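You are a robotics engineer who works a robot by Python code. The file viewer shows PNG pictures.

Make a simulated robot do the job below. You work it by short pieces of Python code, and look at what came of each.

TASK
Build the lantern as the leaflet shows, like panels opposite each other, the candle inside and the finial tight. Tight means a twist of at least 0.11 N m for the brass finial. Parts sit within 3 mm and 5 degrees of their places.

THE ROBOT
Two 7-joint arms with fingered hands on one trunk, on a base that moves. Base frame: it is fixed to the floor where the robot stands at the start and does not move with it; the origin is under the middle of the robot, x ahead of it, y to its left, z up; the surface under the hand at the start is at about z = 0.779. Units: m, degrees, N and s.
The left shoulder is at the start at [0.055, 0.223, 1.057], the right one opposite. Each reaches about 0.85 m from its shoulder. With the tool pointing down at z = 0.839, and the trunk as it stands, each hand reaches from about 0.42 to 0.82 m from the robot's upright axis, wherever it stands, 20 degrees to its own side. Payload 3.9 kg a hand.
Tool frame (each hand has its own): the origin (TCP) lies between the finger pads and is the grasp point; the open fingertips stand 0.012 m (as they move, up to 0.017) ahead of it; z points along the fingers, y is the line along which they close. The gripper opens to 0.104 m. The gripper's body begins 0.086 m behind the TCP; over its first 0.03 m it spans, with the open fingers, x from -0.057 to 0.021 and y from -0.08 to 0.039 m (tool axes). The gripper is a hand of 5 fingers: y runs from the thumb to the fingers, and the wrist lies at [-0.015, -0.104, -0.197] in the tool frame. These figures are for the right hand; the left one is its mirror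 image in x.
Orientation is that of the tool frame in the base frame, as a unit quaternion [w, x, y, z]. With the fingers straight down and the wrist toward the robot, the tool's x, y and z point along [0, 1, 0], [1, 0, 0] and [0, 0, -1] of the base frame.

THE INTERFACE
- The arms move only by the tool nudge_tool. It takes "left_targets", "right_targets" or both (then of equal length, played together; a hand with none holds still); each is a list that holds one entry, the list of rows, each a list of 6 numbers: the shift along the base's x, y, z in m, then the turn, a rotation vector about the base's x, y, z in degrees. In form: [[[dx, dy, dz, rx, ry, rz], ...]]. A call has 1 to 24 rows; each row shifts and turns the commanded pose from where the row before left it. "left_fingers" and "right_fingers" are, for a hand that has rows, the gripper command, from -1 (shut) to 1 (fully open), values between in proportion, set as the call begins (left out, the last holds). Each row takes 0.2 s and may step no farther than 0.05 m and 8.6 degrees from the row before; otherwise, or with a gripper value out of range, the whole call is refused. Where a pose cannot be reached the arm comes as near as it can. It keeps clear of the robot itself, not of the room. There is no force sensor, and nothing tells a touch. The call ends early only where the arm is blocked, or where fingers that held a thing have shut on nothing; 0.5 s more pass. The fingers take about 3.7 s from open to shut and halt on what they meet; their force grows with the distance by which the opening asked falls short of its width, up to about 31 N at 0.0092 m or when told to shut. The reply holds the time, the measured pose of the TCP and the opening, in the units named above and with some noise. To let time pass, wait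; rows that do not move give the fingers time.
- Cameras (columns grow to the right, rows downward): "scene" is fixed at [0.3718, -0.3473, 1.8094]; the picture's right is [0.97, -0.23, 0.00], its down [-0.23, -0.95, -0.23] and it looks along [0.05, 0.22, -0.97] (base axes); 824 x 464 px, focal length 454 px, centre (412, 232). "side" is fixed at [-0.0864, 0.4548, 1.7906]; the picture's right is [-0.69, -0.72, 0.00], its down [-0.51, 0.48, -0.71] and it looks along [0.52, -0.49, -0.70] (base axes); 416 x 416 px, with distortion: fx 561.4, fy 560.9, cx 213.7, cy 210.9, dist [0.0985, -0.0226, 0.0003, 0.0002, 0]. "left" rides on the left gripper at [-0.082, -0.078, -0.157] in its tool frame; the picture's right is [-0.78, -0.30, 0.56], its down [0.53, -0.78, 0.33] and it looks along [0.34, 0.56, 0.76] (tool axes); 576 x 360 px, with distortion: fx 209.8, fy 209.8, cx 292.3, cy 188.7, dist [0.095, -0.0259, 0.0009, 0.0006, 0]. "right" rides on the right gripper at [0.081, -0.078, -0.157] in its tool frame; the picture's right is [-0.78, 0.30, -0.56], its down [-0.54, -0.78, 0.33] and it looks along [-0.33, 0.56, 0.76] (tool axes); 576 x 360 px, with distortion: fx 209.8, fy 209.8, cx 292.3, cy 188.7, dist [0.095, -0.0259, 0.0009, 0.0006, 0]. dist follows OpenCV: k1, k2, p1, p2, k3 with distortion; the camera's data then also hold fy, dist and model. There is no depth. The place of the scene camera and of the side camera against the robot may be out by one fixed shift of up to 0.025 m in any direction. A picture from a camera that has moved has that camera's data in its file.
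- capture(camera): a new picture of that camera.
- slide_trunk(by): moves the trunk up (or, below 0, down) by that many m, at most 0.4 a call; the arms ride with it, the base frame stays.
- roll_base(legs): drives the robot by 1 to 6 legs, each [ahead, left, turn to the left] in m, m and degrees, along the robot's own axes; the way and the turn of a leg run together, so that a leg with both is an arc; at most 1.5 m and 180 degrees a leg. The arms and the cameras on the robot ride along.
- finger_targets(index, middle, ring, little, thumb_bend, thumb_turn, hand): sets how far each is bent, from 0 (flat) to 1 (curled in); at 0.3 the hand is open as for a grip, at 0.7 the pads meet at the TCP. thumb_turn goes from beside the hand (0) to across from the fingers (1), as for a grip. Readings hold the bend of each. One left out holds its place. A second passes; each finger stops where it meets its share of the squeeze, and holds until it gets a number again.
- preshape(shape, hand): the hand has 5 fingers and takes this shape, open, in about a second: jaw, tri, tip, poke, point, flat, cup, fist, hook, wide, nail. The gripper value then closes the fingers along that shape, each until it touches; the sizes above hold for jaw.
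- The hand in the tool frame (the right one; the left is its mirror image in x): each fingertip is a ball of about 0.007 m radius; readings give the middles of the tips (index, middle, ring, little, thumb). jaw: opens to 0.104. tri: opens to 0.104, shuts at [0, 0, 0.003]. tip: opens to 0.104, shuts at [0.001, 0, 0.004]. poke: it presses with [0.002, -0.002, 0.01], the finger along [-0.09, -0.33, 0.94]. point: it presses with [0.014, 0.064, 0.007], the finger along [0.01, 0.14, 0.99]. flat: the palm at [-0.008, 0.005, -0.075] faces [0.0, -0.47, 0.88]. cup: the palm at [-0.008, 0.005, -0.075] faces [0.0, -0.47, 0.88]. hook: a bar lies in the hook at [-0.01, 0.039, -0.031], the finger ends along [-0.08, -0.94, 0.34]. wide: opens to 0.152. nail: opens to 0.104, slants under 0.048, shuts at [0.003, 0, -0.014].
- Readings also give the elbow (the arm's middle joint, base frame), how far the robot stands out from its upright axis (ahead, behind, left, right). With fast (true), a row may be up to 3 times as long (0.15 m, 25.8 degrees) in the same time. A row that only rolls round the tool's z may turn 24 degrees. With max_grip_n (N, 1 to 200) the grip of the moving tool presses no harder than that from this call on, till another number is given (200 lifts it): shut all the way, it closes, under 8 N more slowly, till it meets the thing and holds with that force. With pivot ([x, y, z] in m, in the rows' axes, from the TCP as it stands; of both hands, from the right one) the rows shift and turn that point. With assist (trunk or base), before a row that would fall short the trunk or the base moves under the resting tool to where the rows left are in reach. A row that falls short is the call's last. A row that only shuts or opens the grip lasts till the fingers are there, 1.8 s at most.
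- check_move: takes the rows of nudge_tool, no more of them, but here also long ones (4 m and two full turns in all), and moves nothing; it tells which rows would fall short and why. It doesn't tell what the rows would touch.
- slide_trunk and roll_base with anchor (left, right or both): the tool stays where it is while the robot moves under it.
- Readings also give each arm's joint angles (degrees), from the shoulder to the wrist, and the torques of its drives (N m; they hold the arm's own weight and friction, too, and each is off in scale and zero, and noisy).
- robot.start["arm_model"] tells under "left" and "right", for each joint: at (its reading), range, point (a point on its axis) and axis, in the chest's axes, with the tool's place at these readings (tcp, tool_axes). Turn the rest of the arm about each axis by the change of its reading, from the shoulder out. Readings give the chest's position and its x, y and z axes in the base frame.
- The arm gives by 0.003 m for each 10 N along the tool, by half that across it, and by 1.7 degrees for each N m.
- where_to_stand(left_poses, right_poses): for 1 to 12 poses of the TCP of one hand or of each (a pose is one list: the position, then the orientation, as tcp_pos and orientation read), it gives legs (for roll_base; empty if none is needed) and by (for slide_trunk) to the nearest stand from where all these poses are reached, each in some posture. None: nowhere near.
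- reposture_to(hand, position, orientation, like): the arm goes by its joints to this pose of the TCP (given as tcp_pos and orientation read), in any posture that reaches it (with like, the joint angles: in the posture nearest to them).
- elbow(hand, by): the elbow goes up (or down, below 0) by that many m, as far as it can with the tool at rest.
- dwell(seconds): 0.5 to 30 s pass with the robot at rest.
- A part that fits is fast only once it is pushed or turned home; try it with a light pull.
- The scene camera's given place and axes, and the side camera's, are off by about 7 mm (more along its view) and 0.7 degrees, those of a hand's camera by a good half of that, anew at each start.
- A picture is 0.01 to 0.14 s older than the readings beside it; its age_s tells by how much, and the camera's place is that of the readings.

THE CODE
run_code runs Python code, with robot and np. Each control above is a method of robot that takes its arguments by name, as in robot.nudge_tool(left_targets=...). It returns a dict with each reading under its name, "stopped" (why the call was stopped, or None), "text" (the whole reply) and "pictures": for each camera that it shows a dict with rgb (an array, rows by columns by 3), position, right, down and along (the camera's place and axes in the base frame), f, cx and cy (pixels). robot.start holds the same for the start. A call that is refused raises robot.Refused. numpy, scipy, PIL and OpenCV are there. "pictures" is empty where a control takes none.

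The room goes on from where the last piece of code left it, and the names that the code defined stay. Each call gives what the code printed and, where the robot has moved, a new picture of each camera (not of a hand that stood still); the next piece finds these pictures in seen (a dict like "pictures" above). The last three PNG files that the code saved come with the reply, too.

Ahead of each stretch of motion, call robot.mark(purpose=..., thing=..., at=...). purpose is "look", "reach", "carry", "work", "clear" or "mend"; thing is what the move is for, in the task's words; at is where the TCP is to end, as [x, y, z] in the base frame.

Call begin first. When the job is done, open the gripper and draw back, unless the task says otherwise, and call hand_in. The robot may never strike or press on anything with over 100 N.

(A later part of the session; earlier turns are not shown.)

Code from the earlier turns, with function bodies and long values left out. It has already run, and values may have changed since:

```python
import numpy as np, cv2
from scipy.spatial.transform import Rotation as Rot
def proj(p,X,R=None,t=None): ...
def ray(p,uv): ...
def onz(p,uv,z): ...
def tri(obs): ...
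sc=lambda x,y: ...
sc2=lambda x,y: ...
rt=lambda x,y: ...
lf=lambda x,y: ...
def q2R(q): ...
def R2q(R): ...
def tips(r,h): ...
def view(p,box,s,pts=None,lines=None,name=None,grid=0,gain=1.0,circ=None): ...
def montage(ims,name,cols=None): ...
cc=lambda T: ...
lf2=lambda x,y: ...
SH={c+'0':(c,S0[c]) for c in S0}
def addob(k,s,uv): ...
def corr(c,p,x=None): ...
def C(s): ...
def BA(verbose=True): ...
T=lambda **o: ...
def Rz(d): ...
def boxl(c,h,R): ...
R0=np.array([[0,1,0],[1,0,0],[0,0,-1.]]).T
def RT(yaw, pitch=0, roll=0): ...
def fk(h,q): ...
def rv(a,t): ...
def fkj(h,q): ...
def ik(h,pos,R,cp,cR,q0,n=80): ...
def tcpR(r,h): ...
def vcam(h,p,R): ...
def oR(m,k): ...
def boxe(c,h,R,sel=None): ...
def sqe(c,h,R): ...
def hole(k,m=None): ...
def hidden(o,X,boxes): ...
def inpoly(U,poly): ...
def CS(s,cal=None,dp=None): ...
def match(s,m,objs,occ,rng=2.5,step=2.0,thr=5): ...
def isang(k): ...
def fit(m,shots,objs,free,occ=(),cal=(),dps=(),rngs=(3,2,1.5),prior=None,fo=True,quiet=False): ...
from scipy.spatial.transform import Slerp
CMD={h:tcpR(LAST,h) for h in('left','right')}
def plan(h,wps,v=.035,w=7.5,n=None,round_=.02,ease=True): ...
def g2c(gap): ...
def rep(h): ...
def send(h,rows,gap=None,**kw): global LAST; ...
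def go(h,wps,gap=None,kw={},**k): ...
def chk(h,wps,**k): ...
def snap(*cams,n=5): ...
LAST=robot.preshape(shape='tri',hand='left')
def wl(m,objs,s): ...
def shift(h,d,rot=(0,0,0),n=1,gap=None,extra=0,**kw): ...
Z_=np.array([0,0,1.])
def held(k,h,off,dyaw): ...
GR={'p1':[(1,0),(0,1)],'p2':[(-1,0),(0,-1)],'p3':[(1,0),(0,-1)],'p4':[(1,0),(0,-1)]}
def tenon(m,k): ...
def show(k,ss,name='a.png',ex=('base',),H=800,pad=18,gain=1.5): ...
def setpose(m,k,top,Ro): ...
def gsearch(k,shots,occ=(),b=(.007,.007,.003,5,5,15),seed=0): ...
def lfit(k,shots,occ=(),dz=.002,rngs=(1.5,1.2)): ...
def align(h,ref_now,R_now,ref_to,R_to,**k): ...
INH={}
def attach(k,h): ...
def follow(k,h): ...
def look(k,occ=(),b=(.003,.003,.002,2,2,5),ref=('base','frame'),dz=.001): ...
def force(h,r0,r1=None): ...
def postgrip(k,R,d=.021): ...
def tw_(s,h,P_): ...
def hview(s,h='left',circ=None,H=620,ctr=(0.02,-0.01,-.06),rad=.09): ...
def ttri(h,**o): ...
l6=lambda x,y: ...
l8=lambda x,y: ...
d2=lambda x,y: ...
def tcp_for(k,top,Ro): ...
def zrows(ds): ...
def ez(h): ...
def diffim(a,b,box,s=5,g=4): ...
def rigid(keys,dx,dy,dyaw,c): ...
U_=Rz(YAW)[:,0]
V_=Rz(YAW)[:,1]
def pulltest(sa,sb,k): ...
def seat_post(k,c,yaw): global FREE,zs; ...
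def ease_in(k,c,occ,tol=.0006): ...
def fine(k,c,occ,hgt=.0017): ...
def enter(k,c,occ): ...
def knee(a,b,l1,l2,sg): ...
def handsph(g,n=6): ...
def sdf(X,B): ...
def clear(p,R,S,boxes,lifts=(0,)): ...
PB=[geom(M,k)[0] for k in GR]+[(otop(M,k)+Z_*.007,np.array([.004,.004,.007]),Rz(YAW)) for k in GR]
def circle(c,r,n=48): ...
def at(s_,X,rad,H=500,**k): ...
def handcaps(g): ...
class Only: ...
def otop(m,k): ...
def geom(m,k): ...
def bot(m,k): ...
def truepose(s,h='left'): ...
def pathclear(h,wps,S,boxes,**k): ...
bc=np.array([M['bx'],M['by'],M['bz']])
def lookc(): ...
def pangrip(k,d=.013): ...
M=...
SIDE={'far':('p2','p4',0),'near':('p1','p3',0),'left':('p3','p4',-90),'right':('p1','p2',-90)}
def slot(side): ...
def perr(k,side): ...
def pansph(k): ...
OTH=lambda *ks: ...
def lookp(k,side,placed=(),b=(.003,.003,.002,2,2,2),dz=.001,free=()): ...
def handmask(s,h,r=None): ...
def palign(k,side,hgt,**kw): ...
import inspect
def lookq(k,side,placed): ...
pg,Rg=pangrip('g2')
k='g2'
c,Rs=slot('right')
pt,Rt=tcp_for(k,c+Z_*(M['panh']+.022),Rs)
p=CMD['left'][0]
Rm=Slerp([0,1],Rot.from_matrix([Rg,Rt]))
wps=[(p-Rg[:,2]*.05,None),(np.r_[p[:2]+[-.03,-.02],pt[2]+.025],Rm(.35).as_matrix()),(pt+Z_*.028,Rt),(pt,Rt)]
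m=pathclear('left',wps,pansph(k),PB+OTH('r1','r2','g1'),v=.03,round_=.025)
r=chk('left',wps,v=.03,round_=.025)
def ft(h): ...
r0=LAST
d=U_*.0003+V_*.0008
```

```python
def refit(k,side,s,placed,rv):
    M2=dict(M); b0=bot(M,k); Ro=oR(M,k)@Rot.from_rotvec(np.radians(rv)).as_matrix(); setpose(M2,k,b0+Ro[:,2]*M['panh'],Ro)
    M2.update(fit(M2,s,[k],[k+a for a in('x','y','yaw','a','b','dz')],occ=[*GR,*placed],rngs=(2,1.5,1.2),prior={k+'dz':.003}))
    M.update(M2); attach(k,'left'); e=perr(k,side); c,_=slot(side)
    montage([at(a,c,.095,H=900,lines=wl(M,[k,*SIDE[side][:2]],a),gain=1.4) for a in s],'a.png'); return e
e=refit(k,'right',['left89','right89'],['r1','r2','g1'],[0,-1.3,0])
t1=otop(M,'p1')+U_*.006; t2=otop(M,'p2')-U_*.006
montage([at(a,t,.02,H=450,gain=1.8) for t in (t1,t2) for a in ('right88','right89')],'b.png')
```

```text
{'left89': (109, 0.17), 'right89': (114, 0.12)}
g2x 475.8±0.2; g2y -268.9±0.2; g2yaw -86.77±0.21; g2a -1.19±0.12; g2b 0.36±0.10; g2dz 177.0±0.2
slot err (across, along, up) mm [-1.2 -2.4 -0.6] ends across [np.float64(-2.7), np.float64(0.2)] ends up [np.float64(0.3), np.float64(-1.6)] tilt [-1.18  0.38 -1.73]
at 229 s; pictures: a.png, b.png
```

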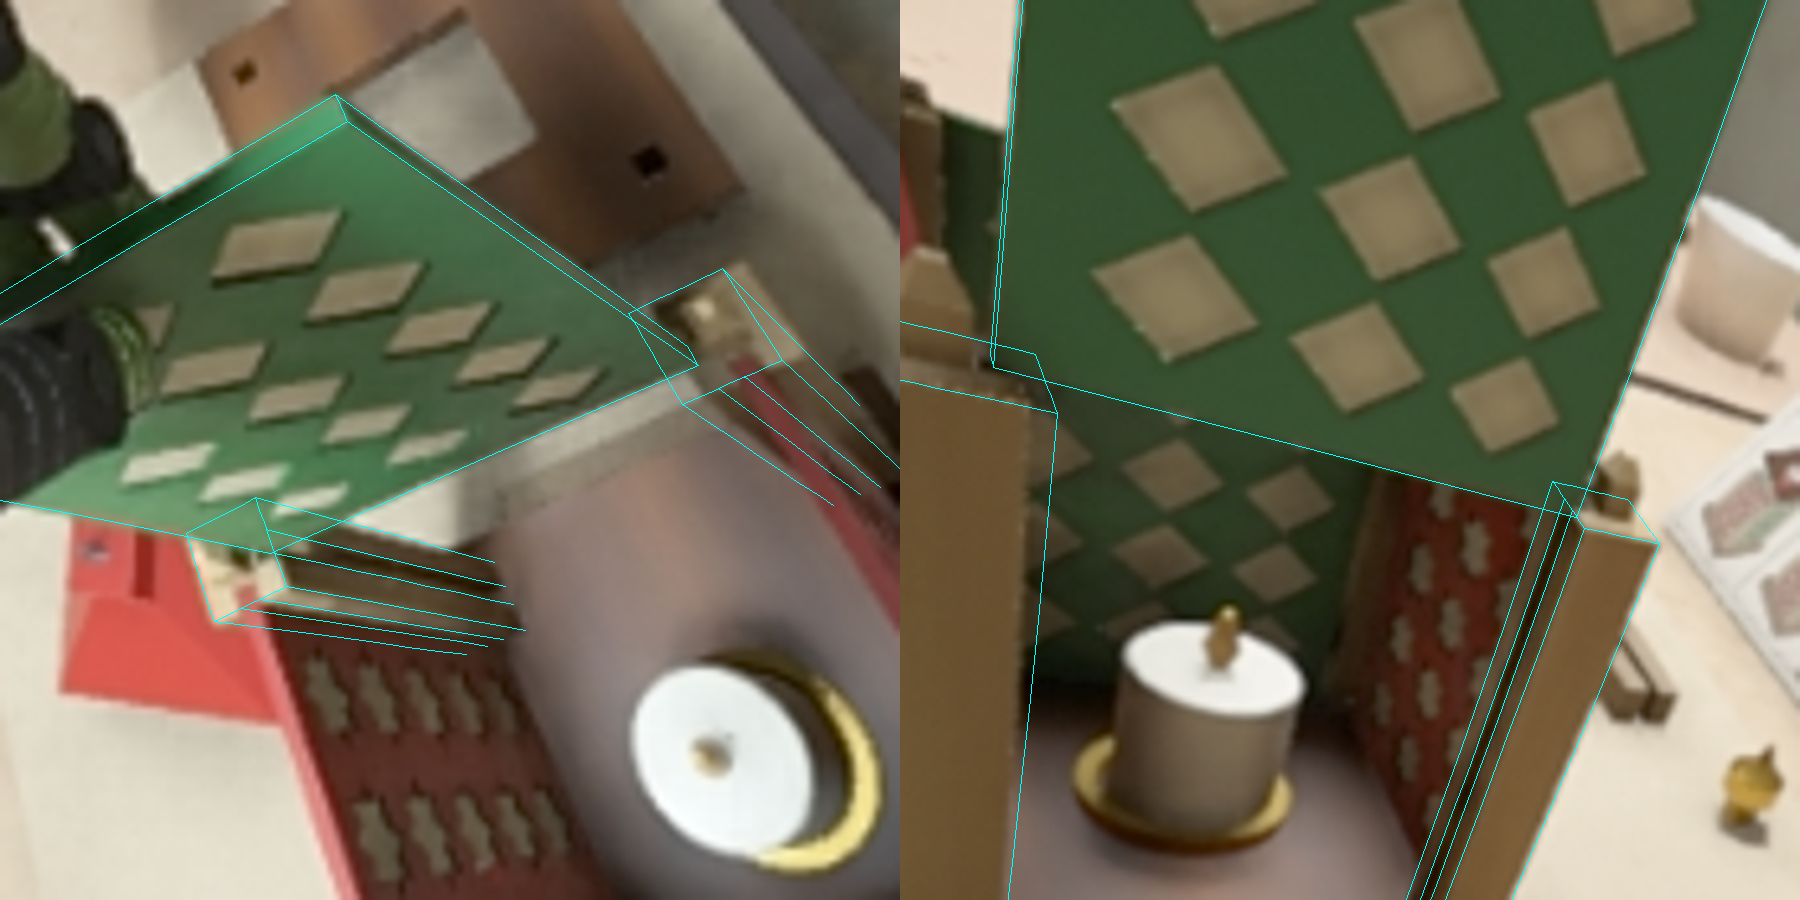

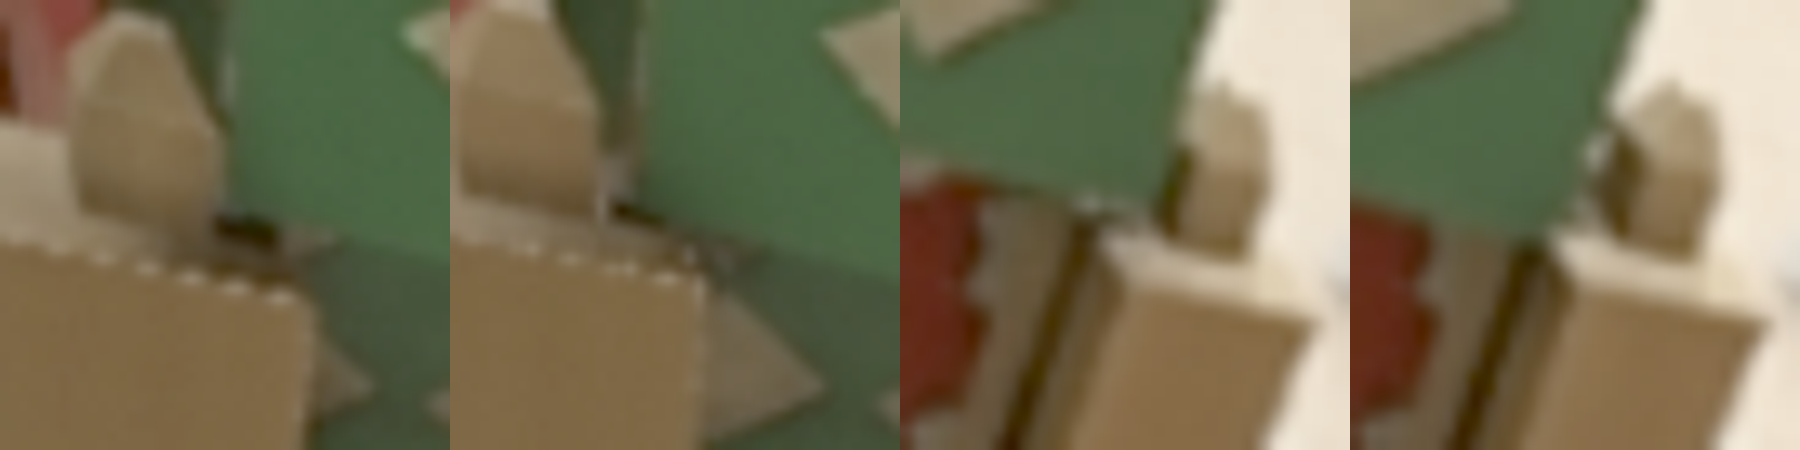

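```python
robot.mark(purpose='mend',thing='green panel',at=[float(c[0]),float(c[1]),1.109])
c,Rs=slot('right'); dR=Rs@oR(M,k).T; p=tcpR(LAST,'left')[0]; b=bot(M,k)
d=c+dR@(p-b)-p; rv=np.degrees(Rot.from_matrix(dR).as_rotvec()); print(d,rv)
f=.9
send('left',[[0,0,.003,0,0,0],[float(d[0]/2),float(d[1]/2),.0008,*[float(a) for a in rv*f/2]],[float(d[0]/2),float(d[1]/2),0,*[float(a) for a in rv*f/2]]])
e=lookq(k,'right',['r1','r2','g1']); ft('left')
```

```text
[-0.0003 -0.0004  0.0006] [-0.2781 -1.2104  1.7293]
left t 230.0 tcp [ 0.4743 -0.2716  1.1085] err mm [ 1.3 -0.7 -1.8] rot [-0.09  0.2   0.41] gap 0.0003 stopped None
   q [87.7, 8.2, -78.2, 84.8, 90.1, -61.3, -7.9] tq [18.35, -1.51, 7.42, -1.81, -0.39, 0.47, -0.17]
shots ['left90', 'right90']
Traceback (most recent call last):
  File "code45", line 4, in geom
    B,E=_geom2(m,k)
        ~~~~~~^^^^^
  File "code23", line 6, in geom
    B,E=_geom(m,k)
        ~~~~~^^^^^
  File "code15", line 41, in geom
    R=oR(m,k); B=(otop(m,k)-R[:,2]*m['plen']/2,np.array([m['pw'],m['pw'],m['plen']/2]),R); E=boxe(*B,sel=lambda s:s[2]>=0 or m.get(k+'bot',0))
  File "code15", line 13, in oR
    def oR(m,k): return rv((0,0,1),np.radians(m[k+'yaw']))@rv((1,0,0),np.radians(m[k+'a']))@rv((0,1,0),np.radians(m[k+'b']))
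                        ~~^^^^^^^^^^^^^^^^^^^^^^^^^^^^^^^^
TypeError: 'numpy.ndarray' object is not callable
at 230 s; pictures: scene, side
```

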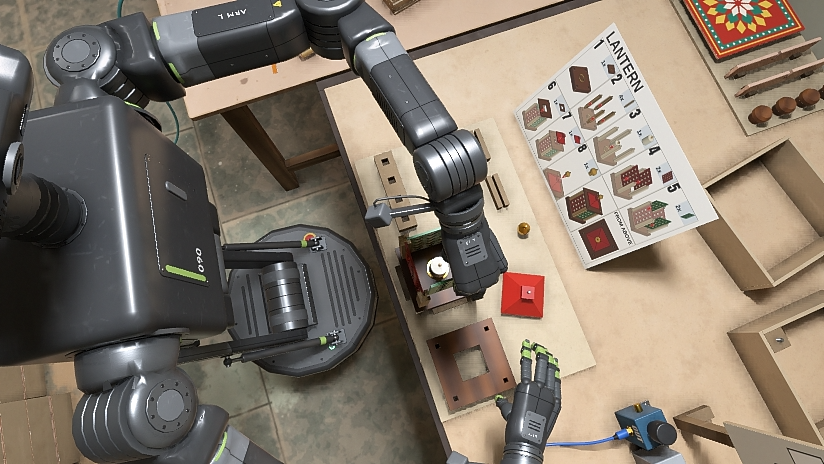

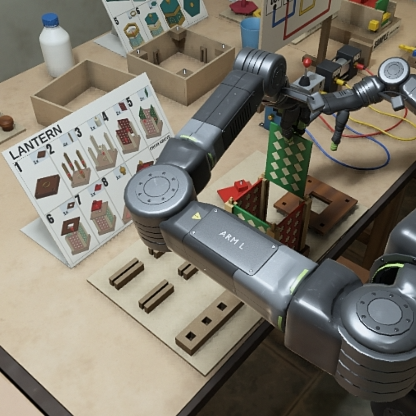

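```python
import linecache
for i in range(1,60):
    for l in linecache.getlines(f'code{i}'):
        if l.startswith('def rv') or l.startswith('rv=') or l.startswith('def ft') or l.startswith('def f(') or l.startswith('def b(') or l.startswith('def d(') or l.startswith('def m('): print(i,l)
def rv(a,t): return cv2.Rodrigues(np.array(a,float)*t)[0]
e=lookq(k,'right',['r1','r2','g1']); ft('left')
```

```text
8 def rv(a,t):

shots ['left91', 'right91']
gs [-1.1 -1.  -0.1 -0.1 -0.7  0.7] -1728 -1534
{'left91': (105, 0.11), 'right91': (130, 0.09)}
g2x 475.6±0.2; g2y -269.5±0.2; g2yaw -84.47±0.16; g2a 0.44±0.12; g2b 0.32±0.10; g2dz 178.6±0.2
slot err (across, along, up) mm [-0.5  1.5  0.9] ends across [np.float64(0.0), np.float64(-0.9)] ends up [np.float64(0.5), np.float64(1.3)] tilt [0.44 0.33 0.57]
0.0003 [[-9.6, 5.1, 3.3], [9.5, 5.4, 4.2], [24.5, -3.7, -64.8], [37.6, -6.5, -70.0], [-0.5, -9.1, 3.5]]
at 230 s; pictures: a.png
```

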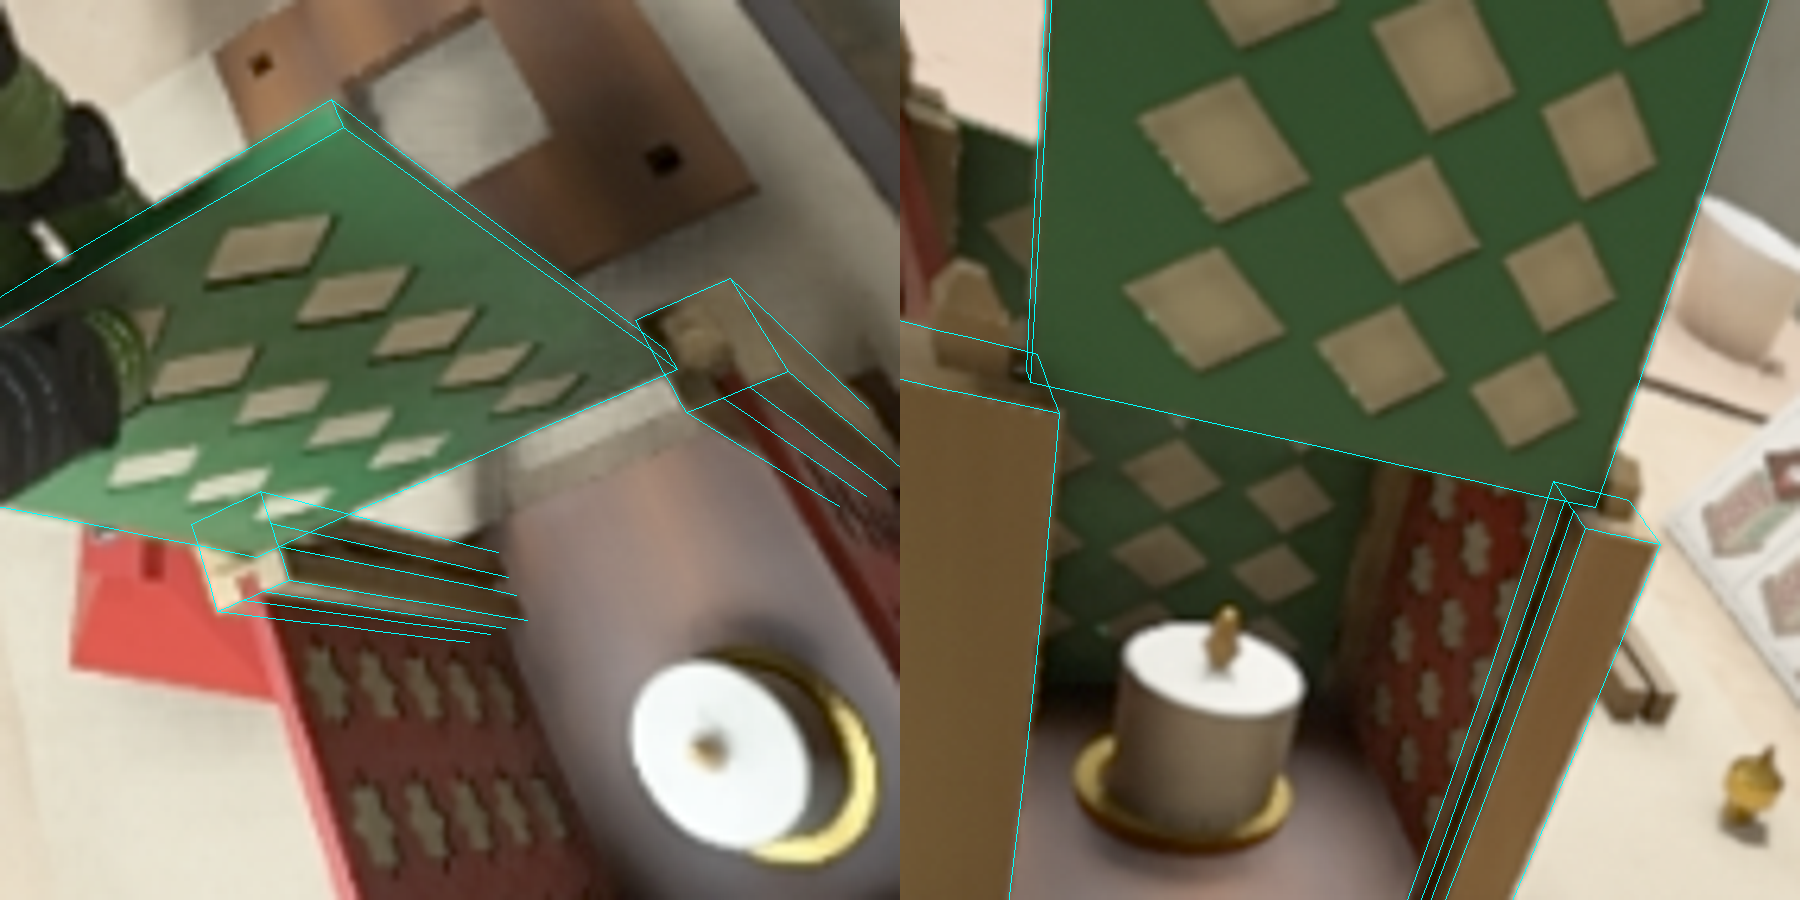

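```python
L8=linecache.getlines('code8'); i=[j for j,l in enumerate(L8) if l.startswith('def rv')][0]; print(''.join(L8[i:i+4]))
robot.mark(purpose='carry',thing='green panel',at=[float(c[0]),float(c[1]),0.958])
r0=LAST
d=-U_*.0012-V_*.0004
send('left',[[float(d[0]),float(d[1]),0,0,0,-.3]]+zrows([-.001,-.002,-.002]))
print(ez('left')); force('left',r0)
e=lookq(k,'right',['r1','r2','g1']); ft('left')
```

```text
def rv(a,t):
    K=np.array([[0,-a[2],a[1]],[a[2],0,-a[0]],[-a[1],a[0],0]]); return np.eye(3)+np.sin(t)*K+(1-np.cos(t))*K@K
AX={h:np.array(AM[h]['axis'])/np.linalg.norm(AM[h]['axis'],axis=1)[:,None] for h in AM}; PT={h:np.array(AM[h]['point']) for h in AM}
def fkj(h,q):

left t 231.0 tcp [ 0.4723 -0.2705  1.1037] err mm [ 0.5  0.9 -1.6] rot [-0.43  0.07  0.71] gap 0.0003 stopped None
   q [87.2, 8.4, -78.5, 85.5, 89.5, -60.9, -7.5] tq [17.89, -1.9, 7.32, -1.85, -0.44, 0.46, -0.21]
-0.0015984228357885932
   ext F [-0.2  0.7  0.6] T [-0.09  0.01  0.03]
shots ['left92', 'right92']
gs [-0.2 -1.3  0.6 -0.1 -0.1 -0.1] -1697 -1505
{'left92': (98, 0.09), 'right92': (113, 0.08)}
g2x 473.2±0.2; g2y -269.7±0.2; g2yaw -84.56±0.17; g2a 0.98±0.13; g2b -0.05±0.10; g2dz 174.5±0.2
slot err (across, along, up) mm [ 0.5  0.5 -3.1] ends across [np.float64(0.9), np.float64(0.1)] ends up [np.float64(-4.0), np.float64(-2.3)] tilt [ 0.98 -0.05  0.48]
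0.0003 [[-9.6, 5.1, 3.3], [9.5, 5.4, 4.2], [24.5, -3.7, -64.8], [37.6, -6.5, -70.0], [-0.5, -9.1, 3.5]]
at 231 s; pictures: scene, left, side, a.png
```

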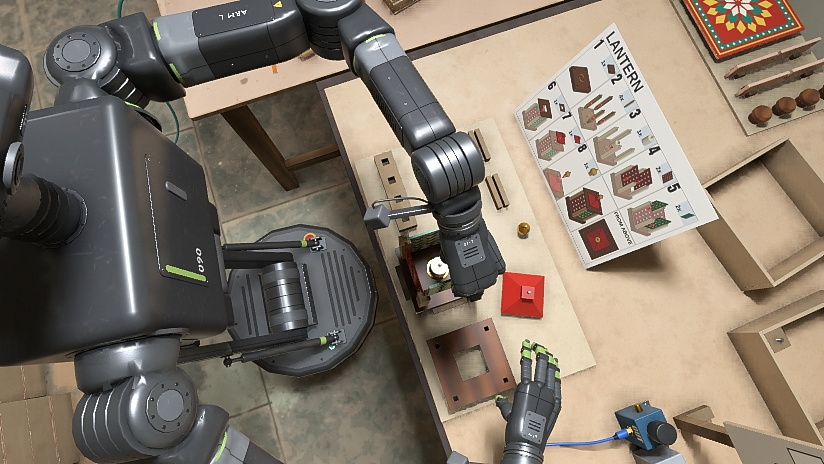

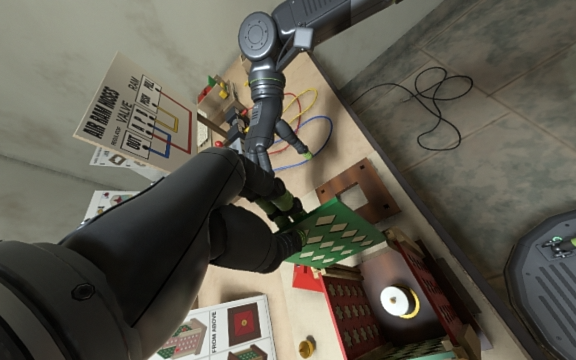

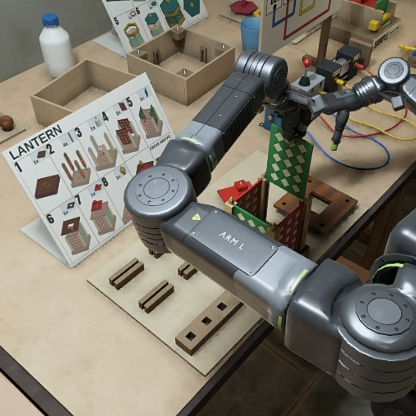

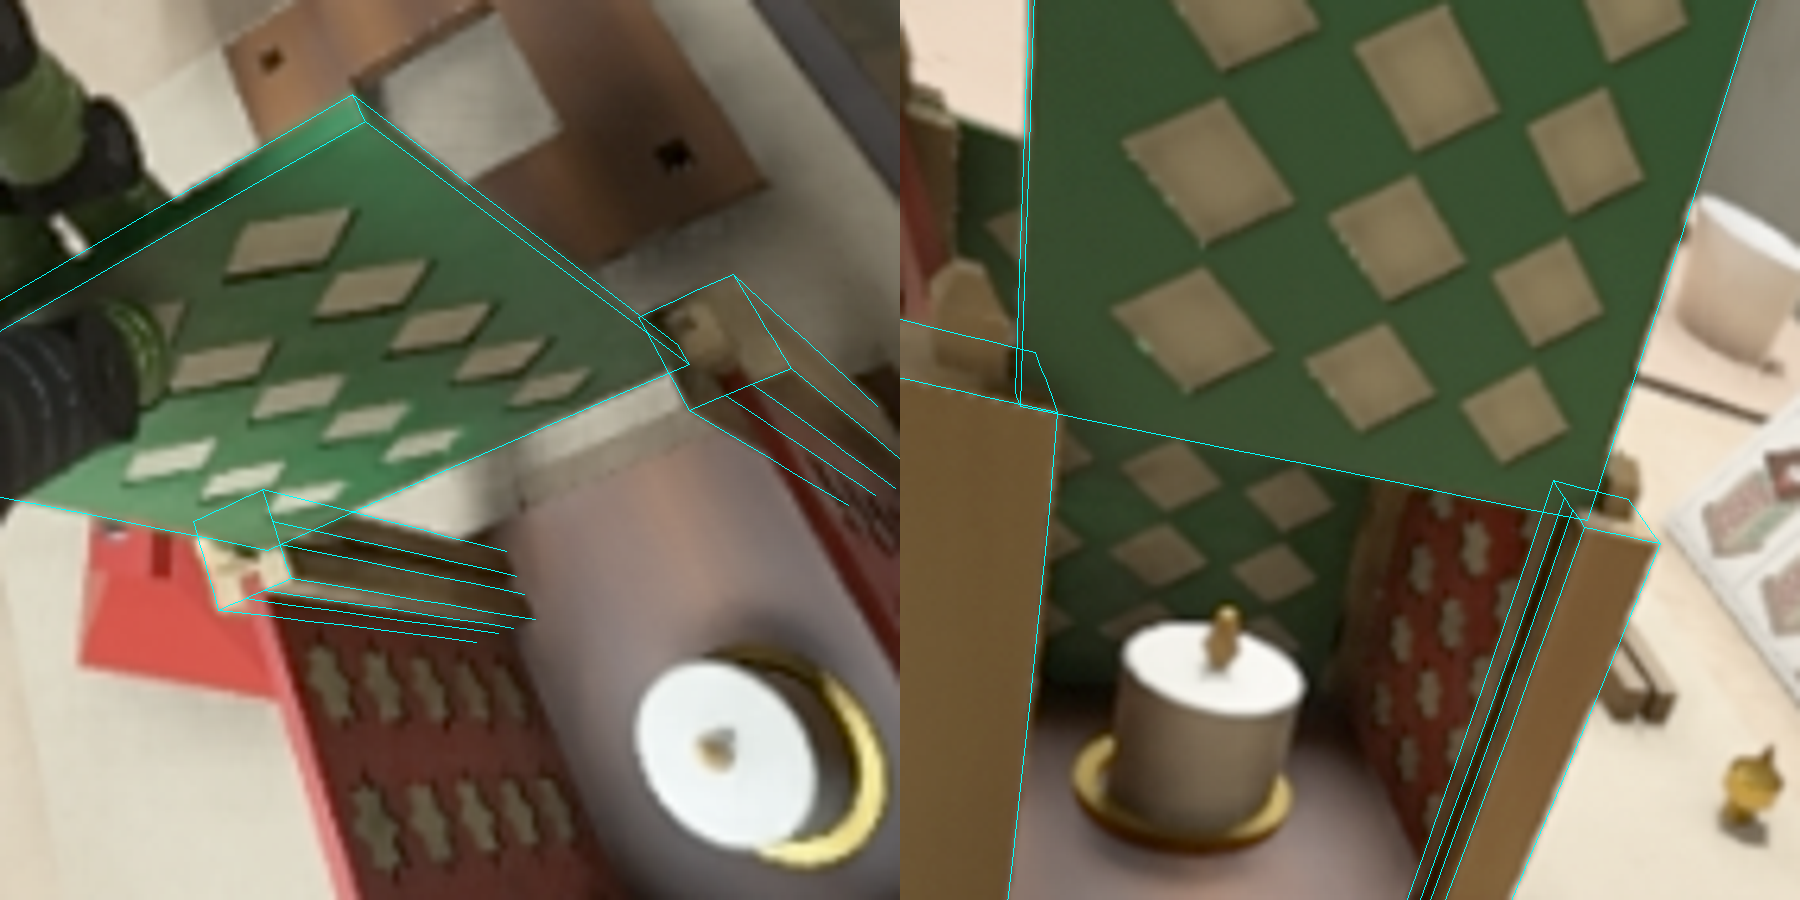

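```python
exec(''.join(L8[i:i+2]))
r0=LAST
rows=zrows([-.002,-.004,-.007,-.009,-.01,-.01,-.01,-.008])
for j in range(1,5): rows[j]=[float(a) for a in np.array(rows[j])+np.r_[U_*.0017,V_*.7+Z_*-.3]/4]
send('left',rows)
print(ez('left')); F=force('left',r0)
e=lookq(k,'right',['r1','r2','g1'])
if abs(F[2])<3 and ez('left')<.001 and abs(e[0][0])<.002 and e[0][2]<-.06:
    r0=LAST
    send('left',zrows([-.008,-.011,-.011,-.011,-.011,-.011,-.008,-.006,-.004]))
    print(ez('left')); F=force('left',r0)
    s=snap('left','right',n=4)
    montage([at(s[0],c,.09,H=900,gain=1.4),at(s[1],np.r_[bc[:2],.9],.14,H=900,gain=1.3)],'b.png')
```

```text
left t 233.0 tcp [ 0.4742 -0.2711  1.0437] err mm [ 0.7  0.2 -1.6] rot [-0.61 -0.19  0.43] gap 0.0003 stopped None
   q [80.8, 8.8, -81.1, 85.1, 85.5, -56.6, -10.0] tq [17.99, -1.53, 7.26, -0.81, -0.5, 0.45, -0.19]
-0.0015984228357885932
   ext F [ 2.3 -1.2 -0.3] T [ 0.17  0.45 -0.28]
shots ['left93', 'right93']
gs [-0.3  1.2 -0.8  0.   0.6 -0.4] -1336 -1082
{'left93': (72, 0.09), 'right93': (76, 0.13)}
g2x 474.6±0.2; g2y -269.5±0.3; g2yaw -85.52±0.29; g2a 0.32±0.26; g2b 0.02±0.14; g2dz 113.4±0.2
slot err (across, along, up) mm [  0.3   0.2 -64.3] ends across [np.float64(-0.1), np.float64(0.7)] ends up [np.float64(-64.6), np.float64(-64.1)] tilt [ 0.32  0.02 -0.47]
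left t 235.3 tcp [ 0.4738 -0.271   0.9631] err mm [ 0.3  0.3 -1.2] rot [-0.61 -0.19  0.54] gap 0.0003 stopped None
   q [73.3, 8.4, -85.4, 81.9, 80.9, -50.0, -13.6] tq [17.22, -1.99, 6.9, 0.28, -0.44, 0.48, -0.12]
-0.0011984228357889704
   ext F [2.4 0.4 0.6] T [ 0.04  0.37 -0.26]
shots ['left94', 'right94']
at 235 s; pictures: scene, left, side, a.png, b.png
```

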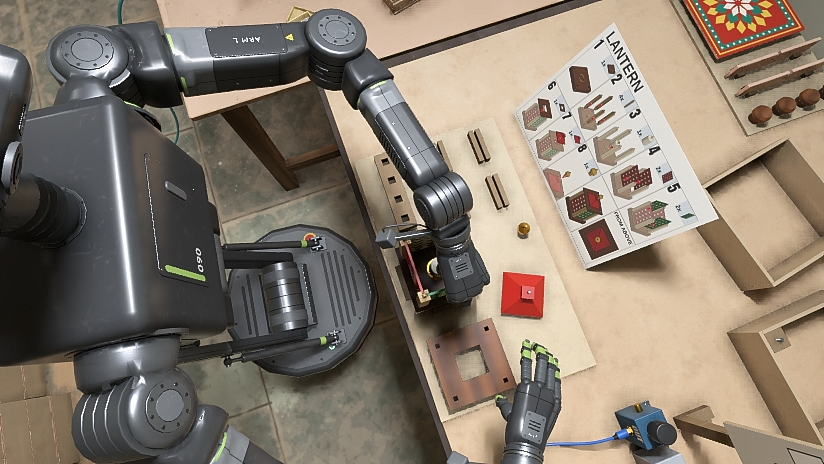

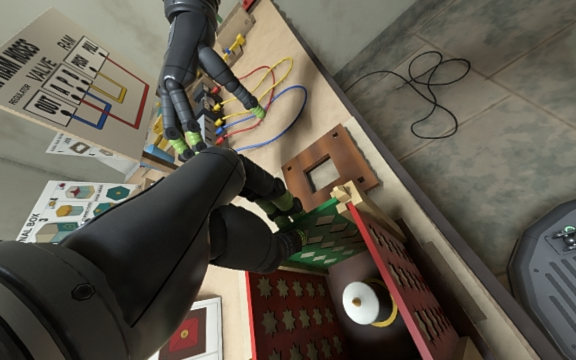

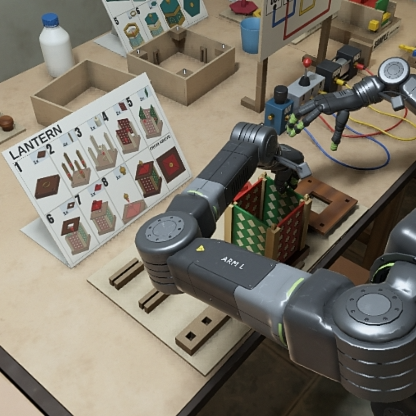

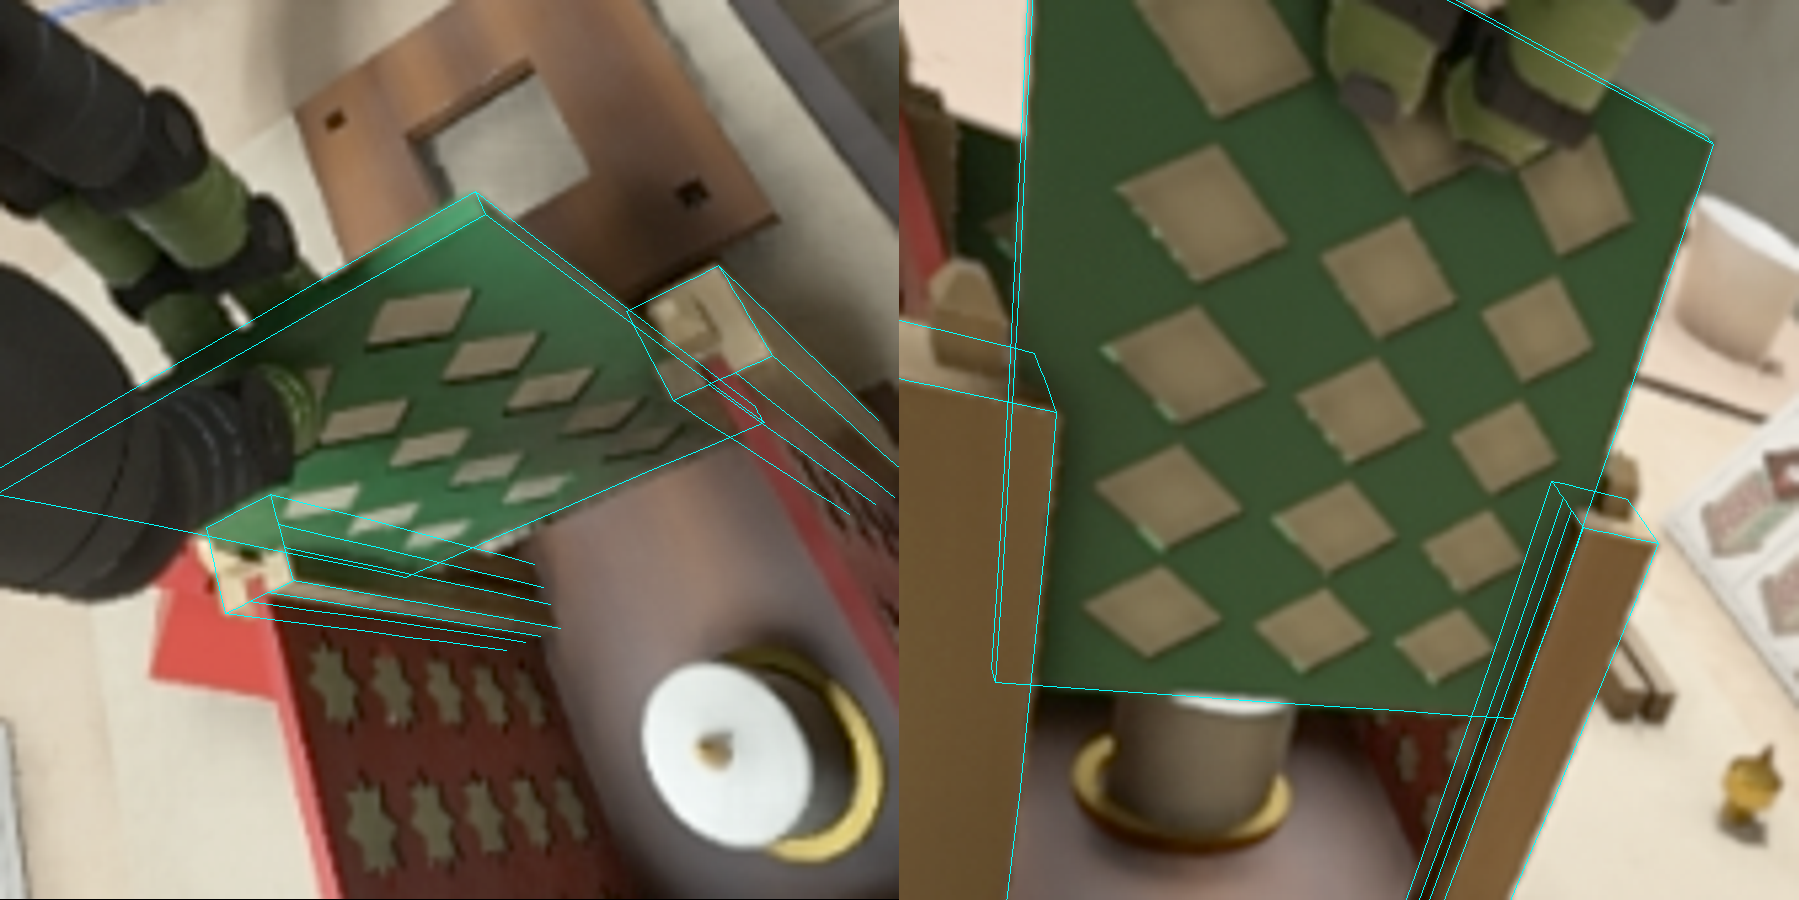

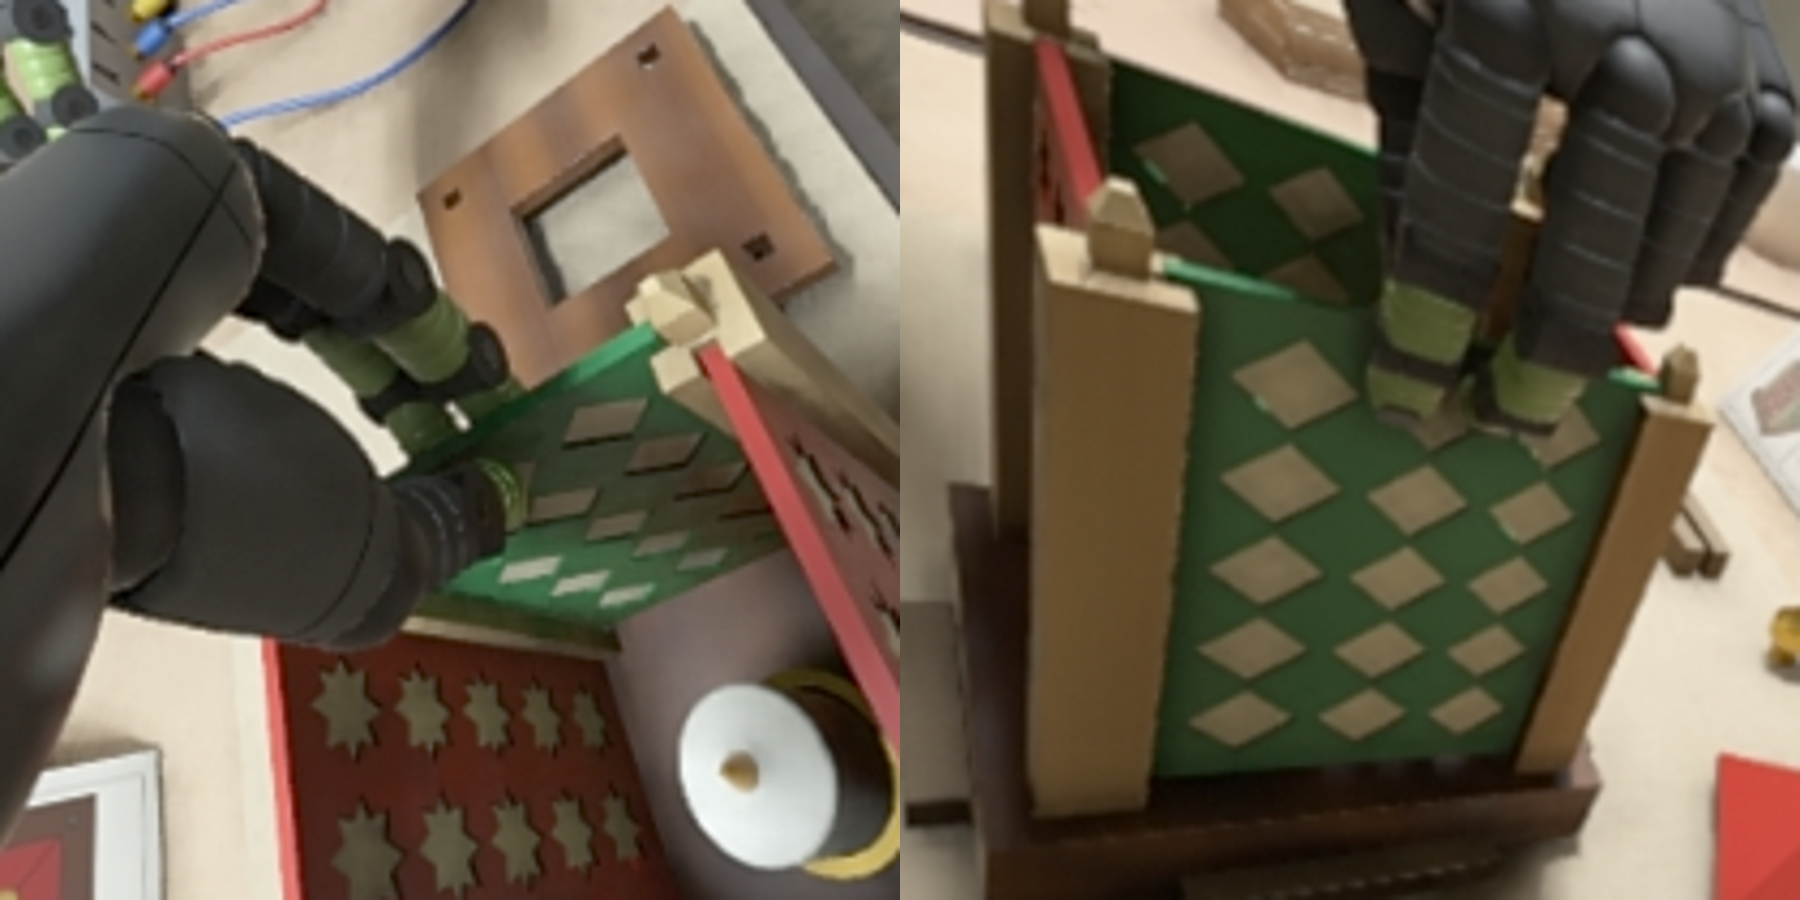

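```python
r0=LAST
send('left',zrows([-.0025,-.002,-.0015,-.001]))
print(ez('left')); F=force('left',r0)
c,Rs=slot('right'); setpose(M,'g2',np.r_[c[:2],.819+M['panh']],Rs)
if F[2]>2:
    robot.mark(purpose='clear',thing='green panel',at=[float(a) for a in CMD['left'][0]])
    send('left',[[0.]*6],gap=.022)
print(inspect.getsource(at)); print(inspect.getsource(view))
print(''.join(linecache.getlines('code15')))
fc=np.array([M['fx'],M['fy'],.808])
montage([at(a,fc,.115,H=900,gain=1.3) for a in ('right76','left75')],'a.png')
```

```text
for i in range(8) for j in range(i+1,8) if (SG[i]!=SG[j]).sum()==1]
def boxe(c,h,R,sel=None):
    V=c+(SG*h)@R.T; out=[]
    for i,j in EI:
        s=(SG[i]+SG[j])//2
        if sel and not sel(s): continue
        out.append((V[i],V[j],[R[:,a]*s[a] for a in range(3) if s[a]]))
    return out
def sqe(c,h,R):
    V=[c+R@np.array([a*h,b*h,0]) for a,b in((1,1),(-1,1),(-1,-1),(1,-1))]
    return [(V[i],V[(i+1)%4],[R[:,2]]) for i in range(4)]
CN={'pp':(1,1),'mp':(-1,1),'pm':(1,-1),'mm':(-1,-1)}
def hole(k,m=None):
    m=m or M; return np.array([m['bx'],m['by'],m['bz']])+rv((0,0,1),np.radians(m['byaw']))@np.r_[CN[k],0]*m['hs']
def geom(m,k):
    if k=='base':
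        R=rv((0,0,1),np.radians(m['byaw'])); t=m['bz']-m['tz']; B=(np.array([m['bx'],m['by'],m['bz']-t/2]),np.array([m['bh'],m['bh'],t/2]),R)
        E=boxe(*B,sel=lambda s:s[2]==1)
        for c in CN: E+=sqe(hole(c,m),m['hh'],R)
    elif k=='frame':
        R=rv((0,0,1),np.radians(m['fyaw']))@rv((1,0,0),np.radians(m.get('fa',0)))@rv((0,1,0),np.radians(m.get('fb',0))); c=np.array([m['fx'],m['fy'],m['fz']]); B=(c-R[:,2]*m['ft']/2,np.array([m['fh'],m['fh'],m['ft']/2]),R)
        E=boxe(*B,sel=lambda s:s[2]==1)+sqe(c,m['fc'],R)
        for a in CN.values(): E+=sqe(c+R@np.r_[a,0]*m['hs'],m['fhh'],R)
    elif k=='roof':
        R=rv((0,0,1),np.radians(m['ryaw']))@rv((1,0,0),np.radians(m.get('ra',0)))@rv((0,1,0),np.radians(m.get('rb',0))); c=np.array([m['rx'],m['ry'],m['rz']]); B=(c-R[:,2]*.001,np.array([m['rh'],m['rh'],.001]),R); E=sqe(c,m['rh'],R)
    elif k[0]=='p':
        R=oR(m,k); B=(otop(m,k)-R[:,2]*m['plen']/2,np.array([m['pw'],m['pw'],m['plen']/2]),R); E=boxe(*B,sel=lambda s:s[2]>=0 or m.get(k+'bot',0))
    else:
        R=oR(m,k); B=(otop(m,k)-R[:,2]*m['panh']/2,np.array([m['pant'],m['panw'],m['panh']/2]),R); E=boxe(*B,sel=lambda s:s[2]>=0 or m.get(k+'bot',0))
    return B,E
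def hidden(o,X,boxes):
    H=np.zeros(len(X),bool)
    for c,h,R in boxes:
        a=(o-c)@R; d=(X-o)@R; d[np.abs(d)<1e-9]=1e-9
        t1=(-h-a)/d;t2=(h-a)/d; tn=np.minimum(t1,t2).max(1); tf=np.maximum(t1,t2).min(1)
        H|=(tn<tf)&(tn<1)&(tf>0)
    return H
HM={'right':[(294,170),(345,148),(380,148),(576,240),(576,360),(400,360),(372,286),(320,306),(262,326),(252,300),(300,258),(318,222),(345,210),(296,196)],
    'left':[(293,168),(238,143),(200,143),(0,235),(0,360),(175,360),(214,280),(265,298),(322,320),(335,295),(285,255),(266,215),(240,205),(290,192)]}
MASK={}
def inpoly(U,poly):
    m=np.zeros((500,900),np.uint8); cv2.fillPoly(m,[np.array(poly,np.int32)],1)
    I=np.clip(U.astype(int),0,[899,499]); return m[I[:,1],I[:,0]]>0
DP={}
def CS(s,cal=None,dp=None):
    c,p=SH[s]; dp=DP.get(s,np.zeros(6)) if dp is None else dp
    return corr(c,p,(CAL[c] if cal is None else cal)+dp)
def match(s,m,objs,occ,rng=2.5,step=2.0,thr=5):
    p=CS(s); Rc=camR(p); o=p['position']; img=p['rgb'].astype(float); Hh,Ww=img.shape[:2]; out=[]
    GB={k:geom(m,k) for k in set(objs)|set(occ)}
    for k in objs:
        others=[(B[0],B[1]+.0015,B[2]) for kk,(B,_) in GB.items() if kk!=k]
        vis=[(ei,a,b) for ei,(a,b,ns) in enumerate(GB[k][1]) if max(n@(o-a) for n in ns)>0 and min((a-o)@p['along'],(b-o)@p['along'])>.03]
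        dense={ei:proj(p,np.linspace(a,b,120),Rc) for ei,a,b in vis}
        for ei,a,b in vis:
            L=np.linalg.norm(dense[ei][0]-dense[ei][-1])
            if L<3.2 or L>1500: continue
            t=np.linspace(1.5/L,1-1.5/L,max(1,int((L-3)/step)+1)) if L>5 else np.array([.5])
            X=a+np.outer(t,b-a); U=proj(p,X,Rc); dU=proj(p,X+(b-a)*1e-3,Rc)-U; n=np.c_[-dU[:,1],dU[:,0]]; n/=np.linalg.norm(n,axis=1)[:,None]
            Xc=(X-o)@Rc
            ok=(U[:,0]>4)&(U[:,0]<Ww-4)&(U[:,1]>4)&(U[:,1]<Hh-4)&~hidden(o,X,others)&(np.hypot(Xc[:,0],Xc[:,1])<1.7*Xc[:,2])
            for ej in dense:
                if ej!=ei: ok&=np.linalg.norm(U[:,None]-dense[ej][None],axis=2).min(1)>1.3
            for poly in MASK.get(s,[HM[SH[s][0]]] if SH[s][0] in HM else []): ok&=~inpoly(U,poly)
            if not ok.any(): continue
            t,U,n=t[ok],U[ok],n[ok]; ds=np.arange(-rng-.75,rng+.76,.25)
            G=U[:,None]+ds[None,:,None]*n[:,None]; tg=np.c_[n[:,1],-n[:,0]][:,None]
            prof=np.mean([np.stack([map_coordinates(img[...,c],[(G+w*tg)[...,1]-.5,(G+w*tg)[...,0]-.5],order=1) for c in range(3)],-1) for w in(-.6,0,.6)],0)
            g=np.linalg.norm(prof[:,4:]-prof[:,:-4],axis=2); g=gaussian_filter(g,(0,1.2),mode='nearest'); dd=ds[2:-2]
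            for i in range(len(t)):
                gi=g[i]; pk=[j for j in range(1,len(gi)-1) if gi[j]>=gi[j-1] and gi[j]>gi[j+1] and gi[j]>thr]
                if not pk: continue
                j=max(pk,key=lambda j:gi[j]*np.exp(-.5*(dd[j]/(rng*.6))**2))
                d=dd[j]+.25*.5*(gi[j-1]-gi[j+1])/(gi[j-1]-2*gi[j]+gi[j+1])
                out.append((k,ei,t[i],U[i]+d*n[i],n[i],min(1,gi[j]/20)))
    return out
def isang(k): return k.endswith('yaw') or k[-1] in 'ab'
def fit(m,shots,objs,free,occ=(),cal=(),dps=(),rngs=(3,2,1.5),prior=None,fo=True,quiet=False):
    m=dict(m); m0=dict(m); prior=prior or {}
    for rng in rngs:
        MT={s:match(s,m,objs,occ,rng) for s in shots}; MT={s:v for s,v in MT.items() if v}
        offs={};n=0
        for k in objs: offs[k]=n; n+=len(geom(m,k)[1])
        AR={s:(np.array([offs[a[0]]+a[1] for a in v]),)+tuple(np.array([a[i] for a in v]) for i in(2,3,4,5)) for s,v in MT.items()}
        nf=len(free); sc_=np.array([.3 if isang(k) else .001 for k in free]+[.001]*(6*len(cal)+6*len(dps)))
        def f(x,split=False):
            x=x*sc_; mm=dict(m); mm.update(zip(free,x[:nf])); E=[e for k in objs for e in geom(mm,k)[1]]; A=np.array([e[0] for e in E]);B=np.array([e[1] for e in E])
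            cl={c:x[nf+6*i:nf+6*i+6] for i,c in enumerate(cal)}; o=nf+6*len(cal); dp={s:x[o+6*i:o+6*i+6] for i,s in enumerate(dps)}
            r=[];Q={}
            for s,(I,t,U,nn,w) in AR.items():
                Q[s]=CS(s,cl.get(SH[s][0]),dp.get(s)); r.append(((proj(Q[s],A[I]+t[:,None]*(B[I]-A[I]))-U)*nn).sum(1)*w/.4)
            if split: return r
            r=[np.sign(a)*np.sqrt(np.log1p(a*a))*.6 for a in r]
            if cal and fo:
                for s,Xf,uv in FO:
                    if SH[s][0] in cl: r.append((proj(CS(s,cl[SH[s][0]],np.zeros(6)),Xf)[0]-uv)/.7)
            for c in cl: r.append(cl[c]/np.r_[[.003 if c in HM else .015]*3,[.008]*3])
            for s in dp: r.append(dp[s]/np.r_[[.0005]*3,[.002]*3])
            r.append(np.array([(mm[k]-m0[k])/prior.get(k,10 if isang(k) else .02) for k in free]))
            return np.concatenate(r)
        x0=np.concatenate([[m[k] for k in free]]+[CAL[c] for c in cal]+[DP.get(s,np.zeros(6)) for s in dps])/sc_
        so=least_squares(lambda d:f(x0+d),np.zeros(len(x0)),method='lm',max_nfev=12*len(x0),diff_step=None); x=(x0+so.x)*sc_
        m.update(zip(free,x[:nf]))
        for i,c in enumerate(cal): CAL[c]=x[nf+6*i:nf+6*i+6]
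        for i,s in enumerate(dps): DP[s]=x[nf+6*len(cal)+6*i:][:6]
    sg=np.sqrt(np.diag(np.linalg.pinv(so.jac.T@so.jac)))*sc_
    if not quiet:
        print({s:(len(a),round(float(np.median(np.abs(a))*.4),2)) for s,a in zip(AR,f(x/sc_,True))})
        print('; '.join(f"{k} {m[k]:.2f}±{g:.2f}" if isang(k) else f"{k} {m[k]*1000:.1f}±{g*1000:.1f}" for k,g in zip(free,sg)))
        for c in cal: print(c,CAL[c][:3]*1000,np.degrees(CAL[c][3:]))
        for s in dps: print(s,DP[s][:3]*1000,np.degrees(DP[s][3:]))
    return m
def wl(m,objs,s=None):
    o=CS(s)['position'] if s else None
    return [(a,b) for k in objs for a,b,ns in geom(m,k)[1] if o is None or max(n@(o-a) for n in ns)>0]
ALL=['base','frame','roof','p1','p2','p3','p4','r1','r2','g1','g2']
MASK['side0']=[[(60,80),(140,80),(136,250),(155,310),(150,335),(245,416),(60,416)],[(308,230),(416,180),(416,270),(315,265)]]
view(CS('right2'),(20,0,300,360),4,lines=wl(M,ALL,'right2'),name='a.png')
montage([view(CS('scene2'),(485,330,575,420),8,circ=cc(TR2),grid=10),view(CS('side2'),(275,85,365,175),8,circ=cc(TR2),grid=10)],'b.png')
at 238 s; pictures: scene, left, side, a.png
```

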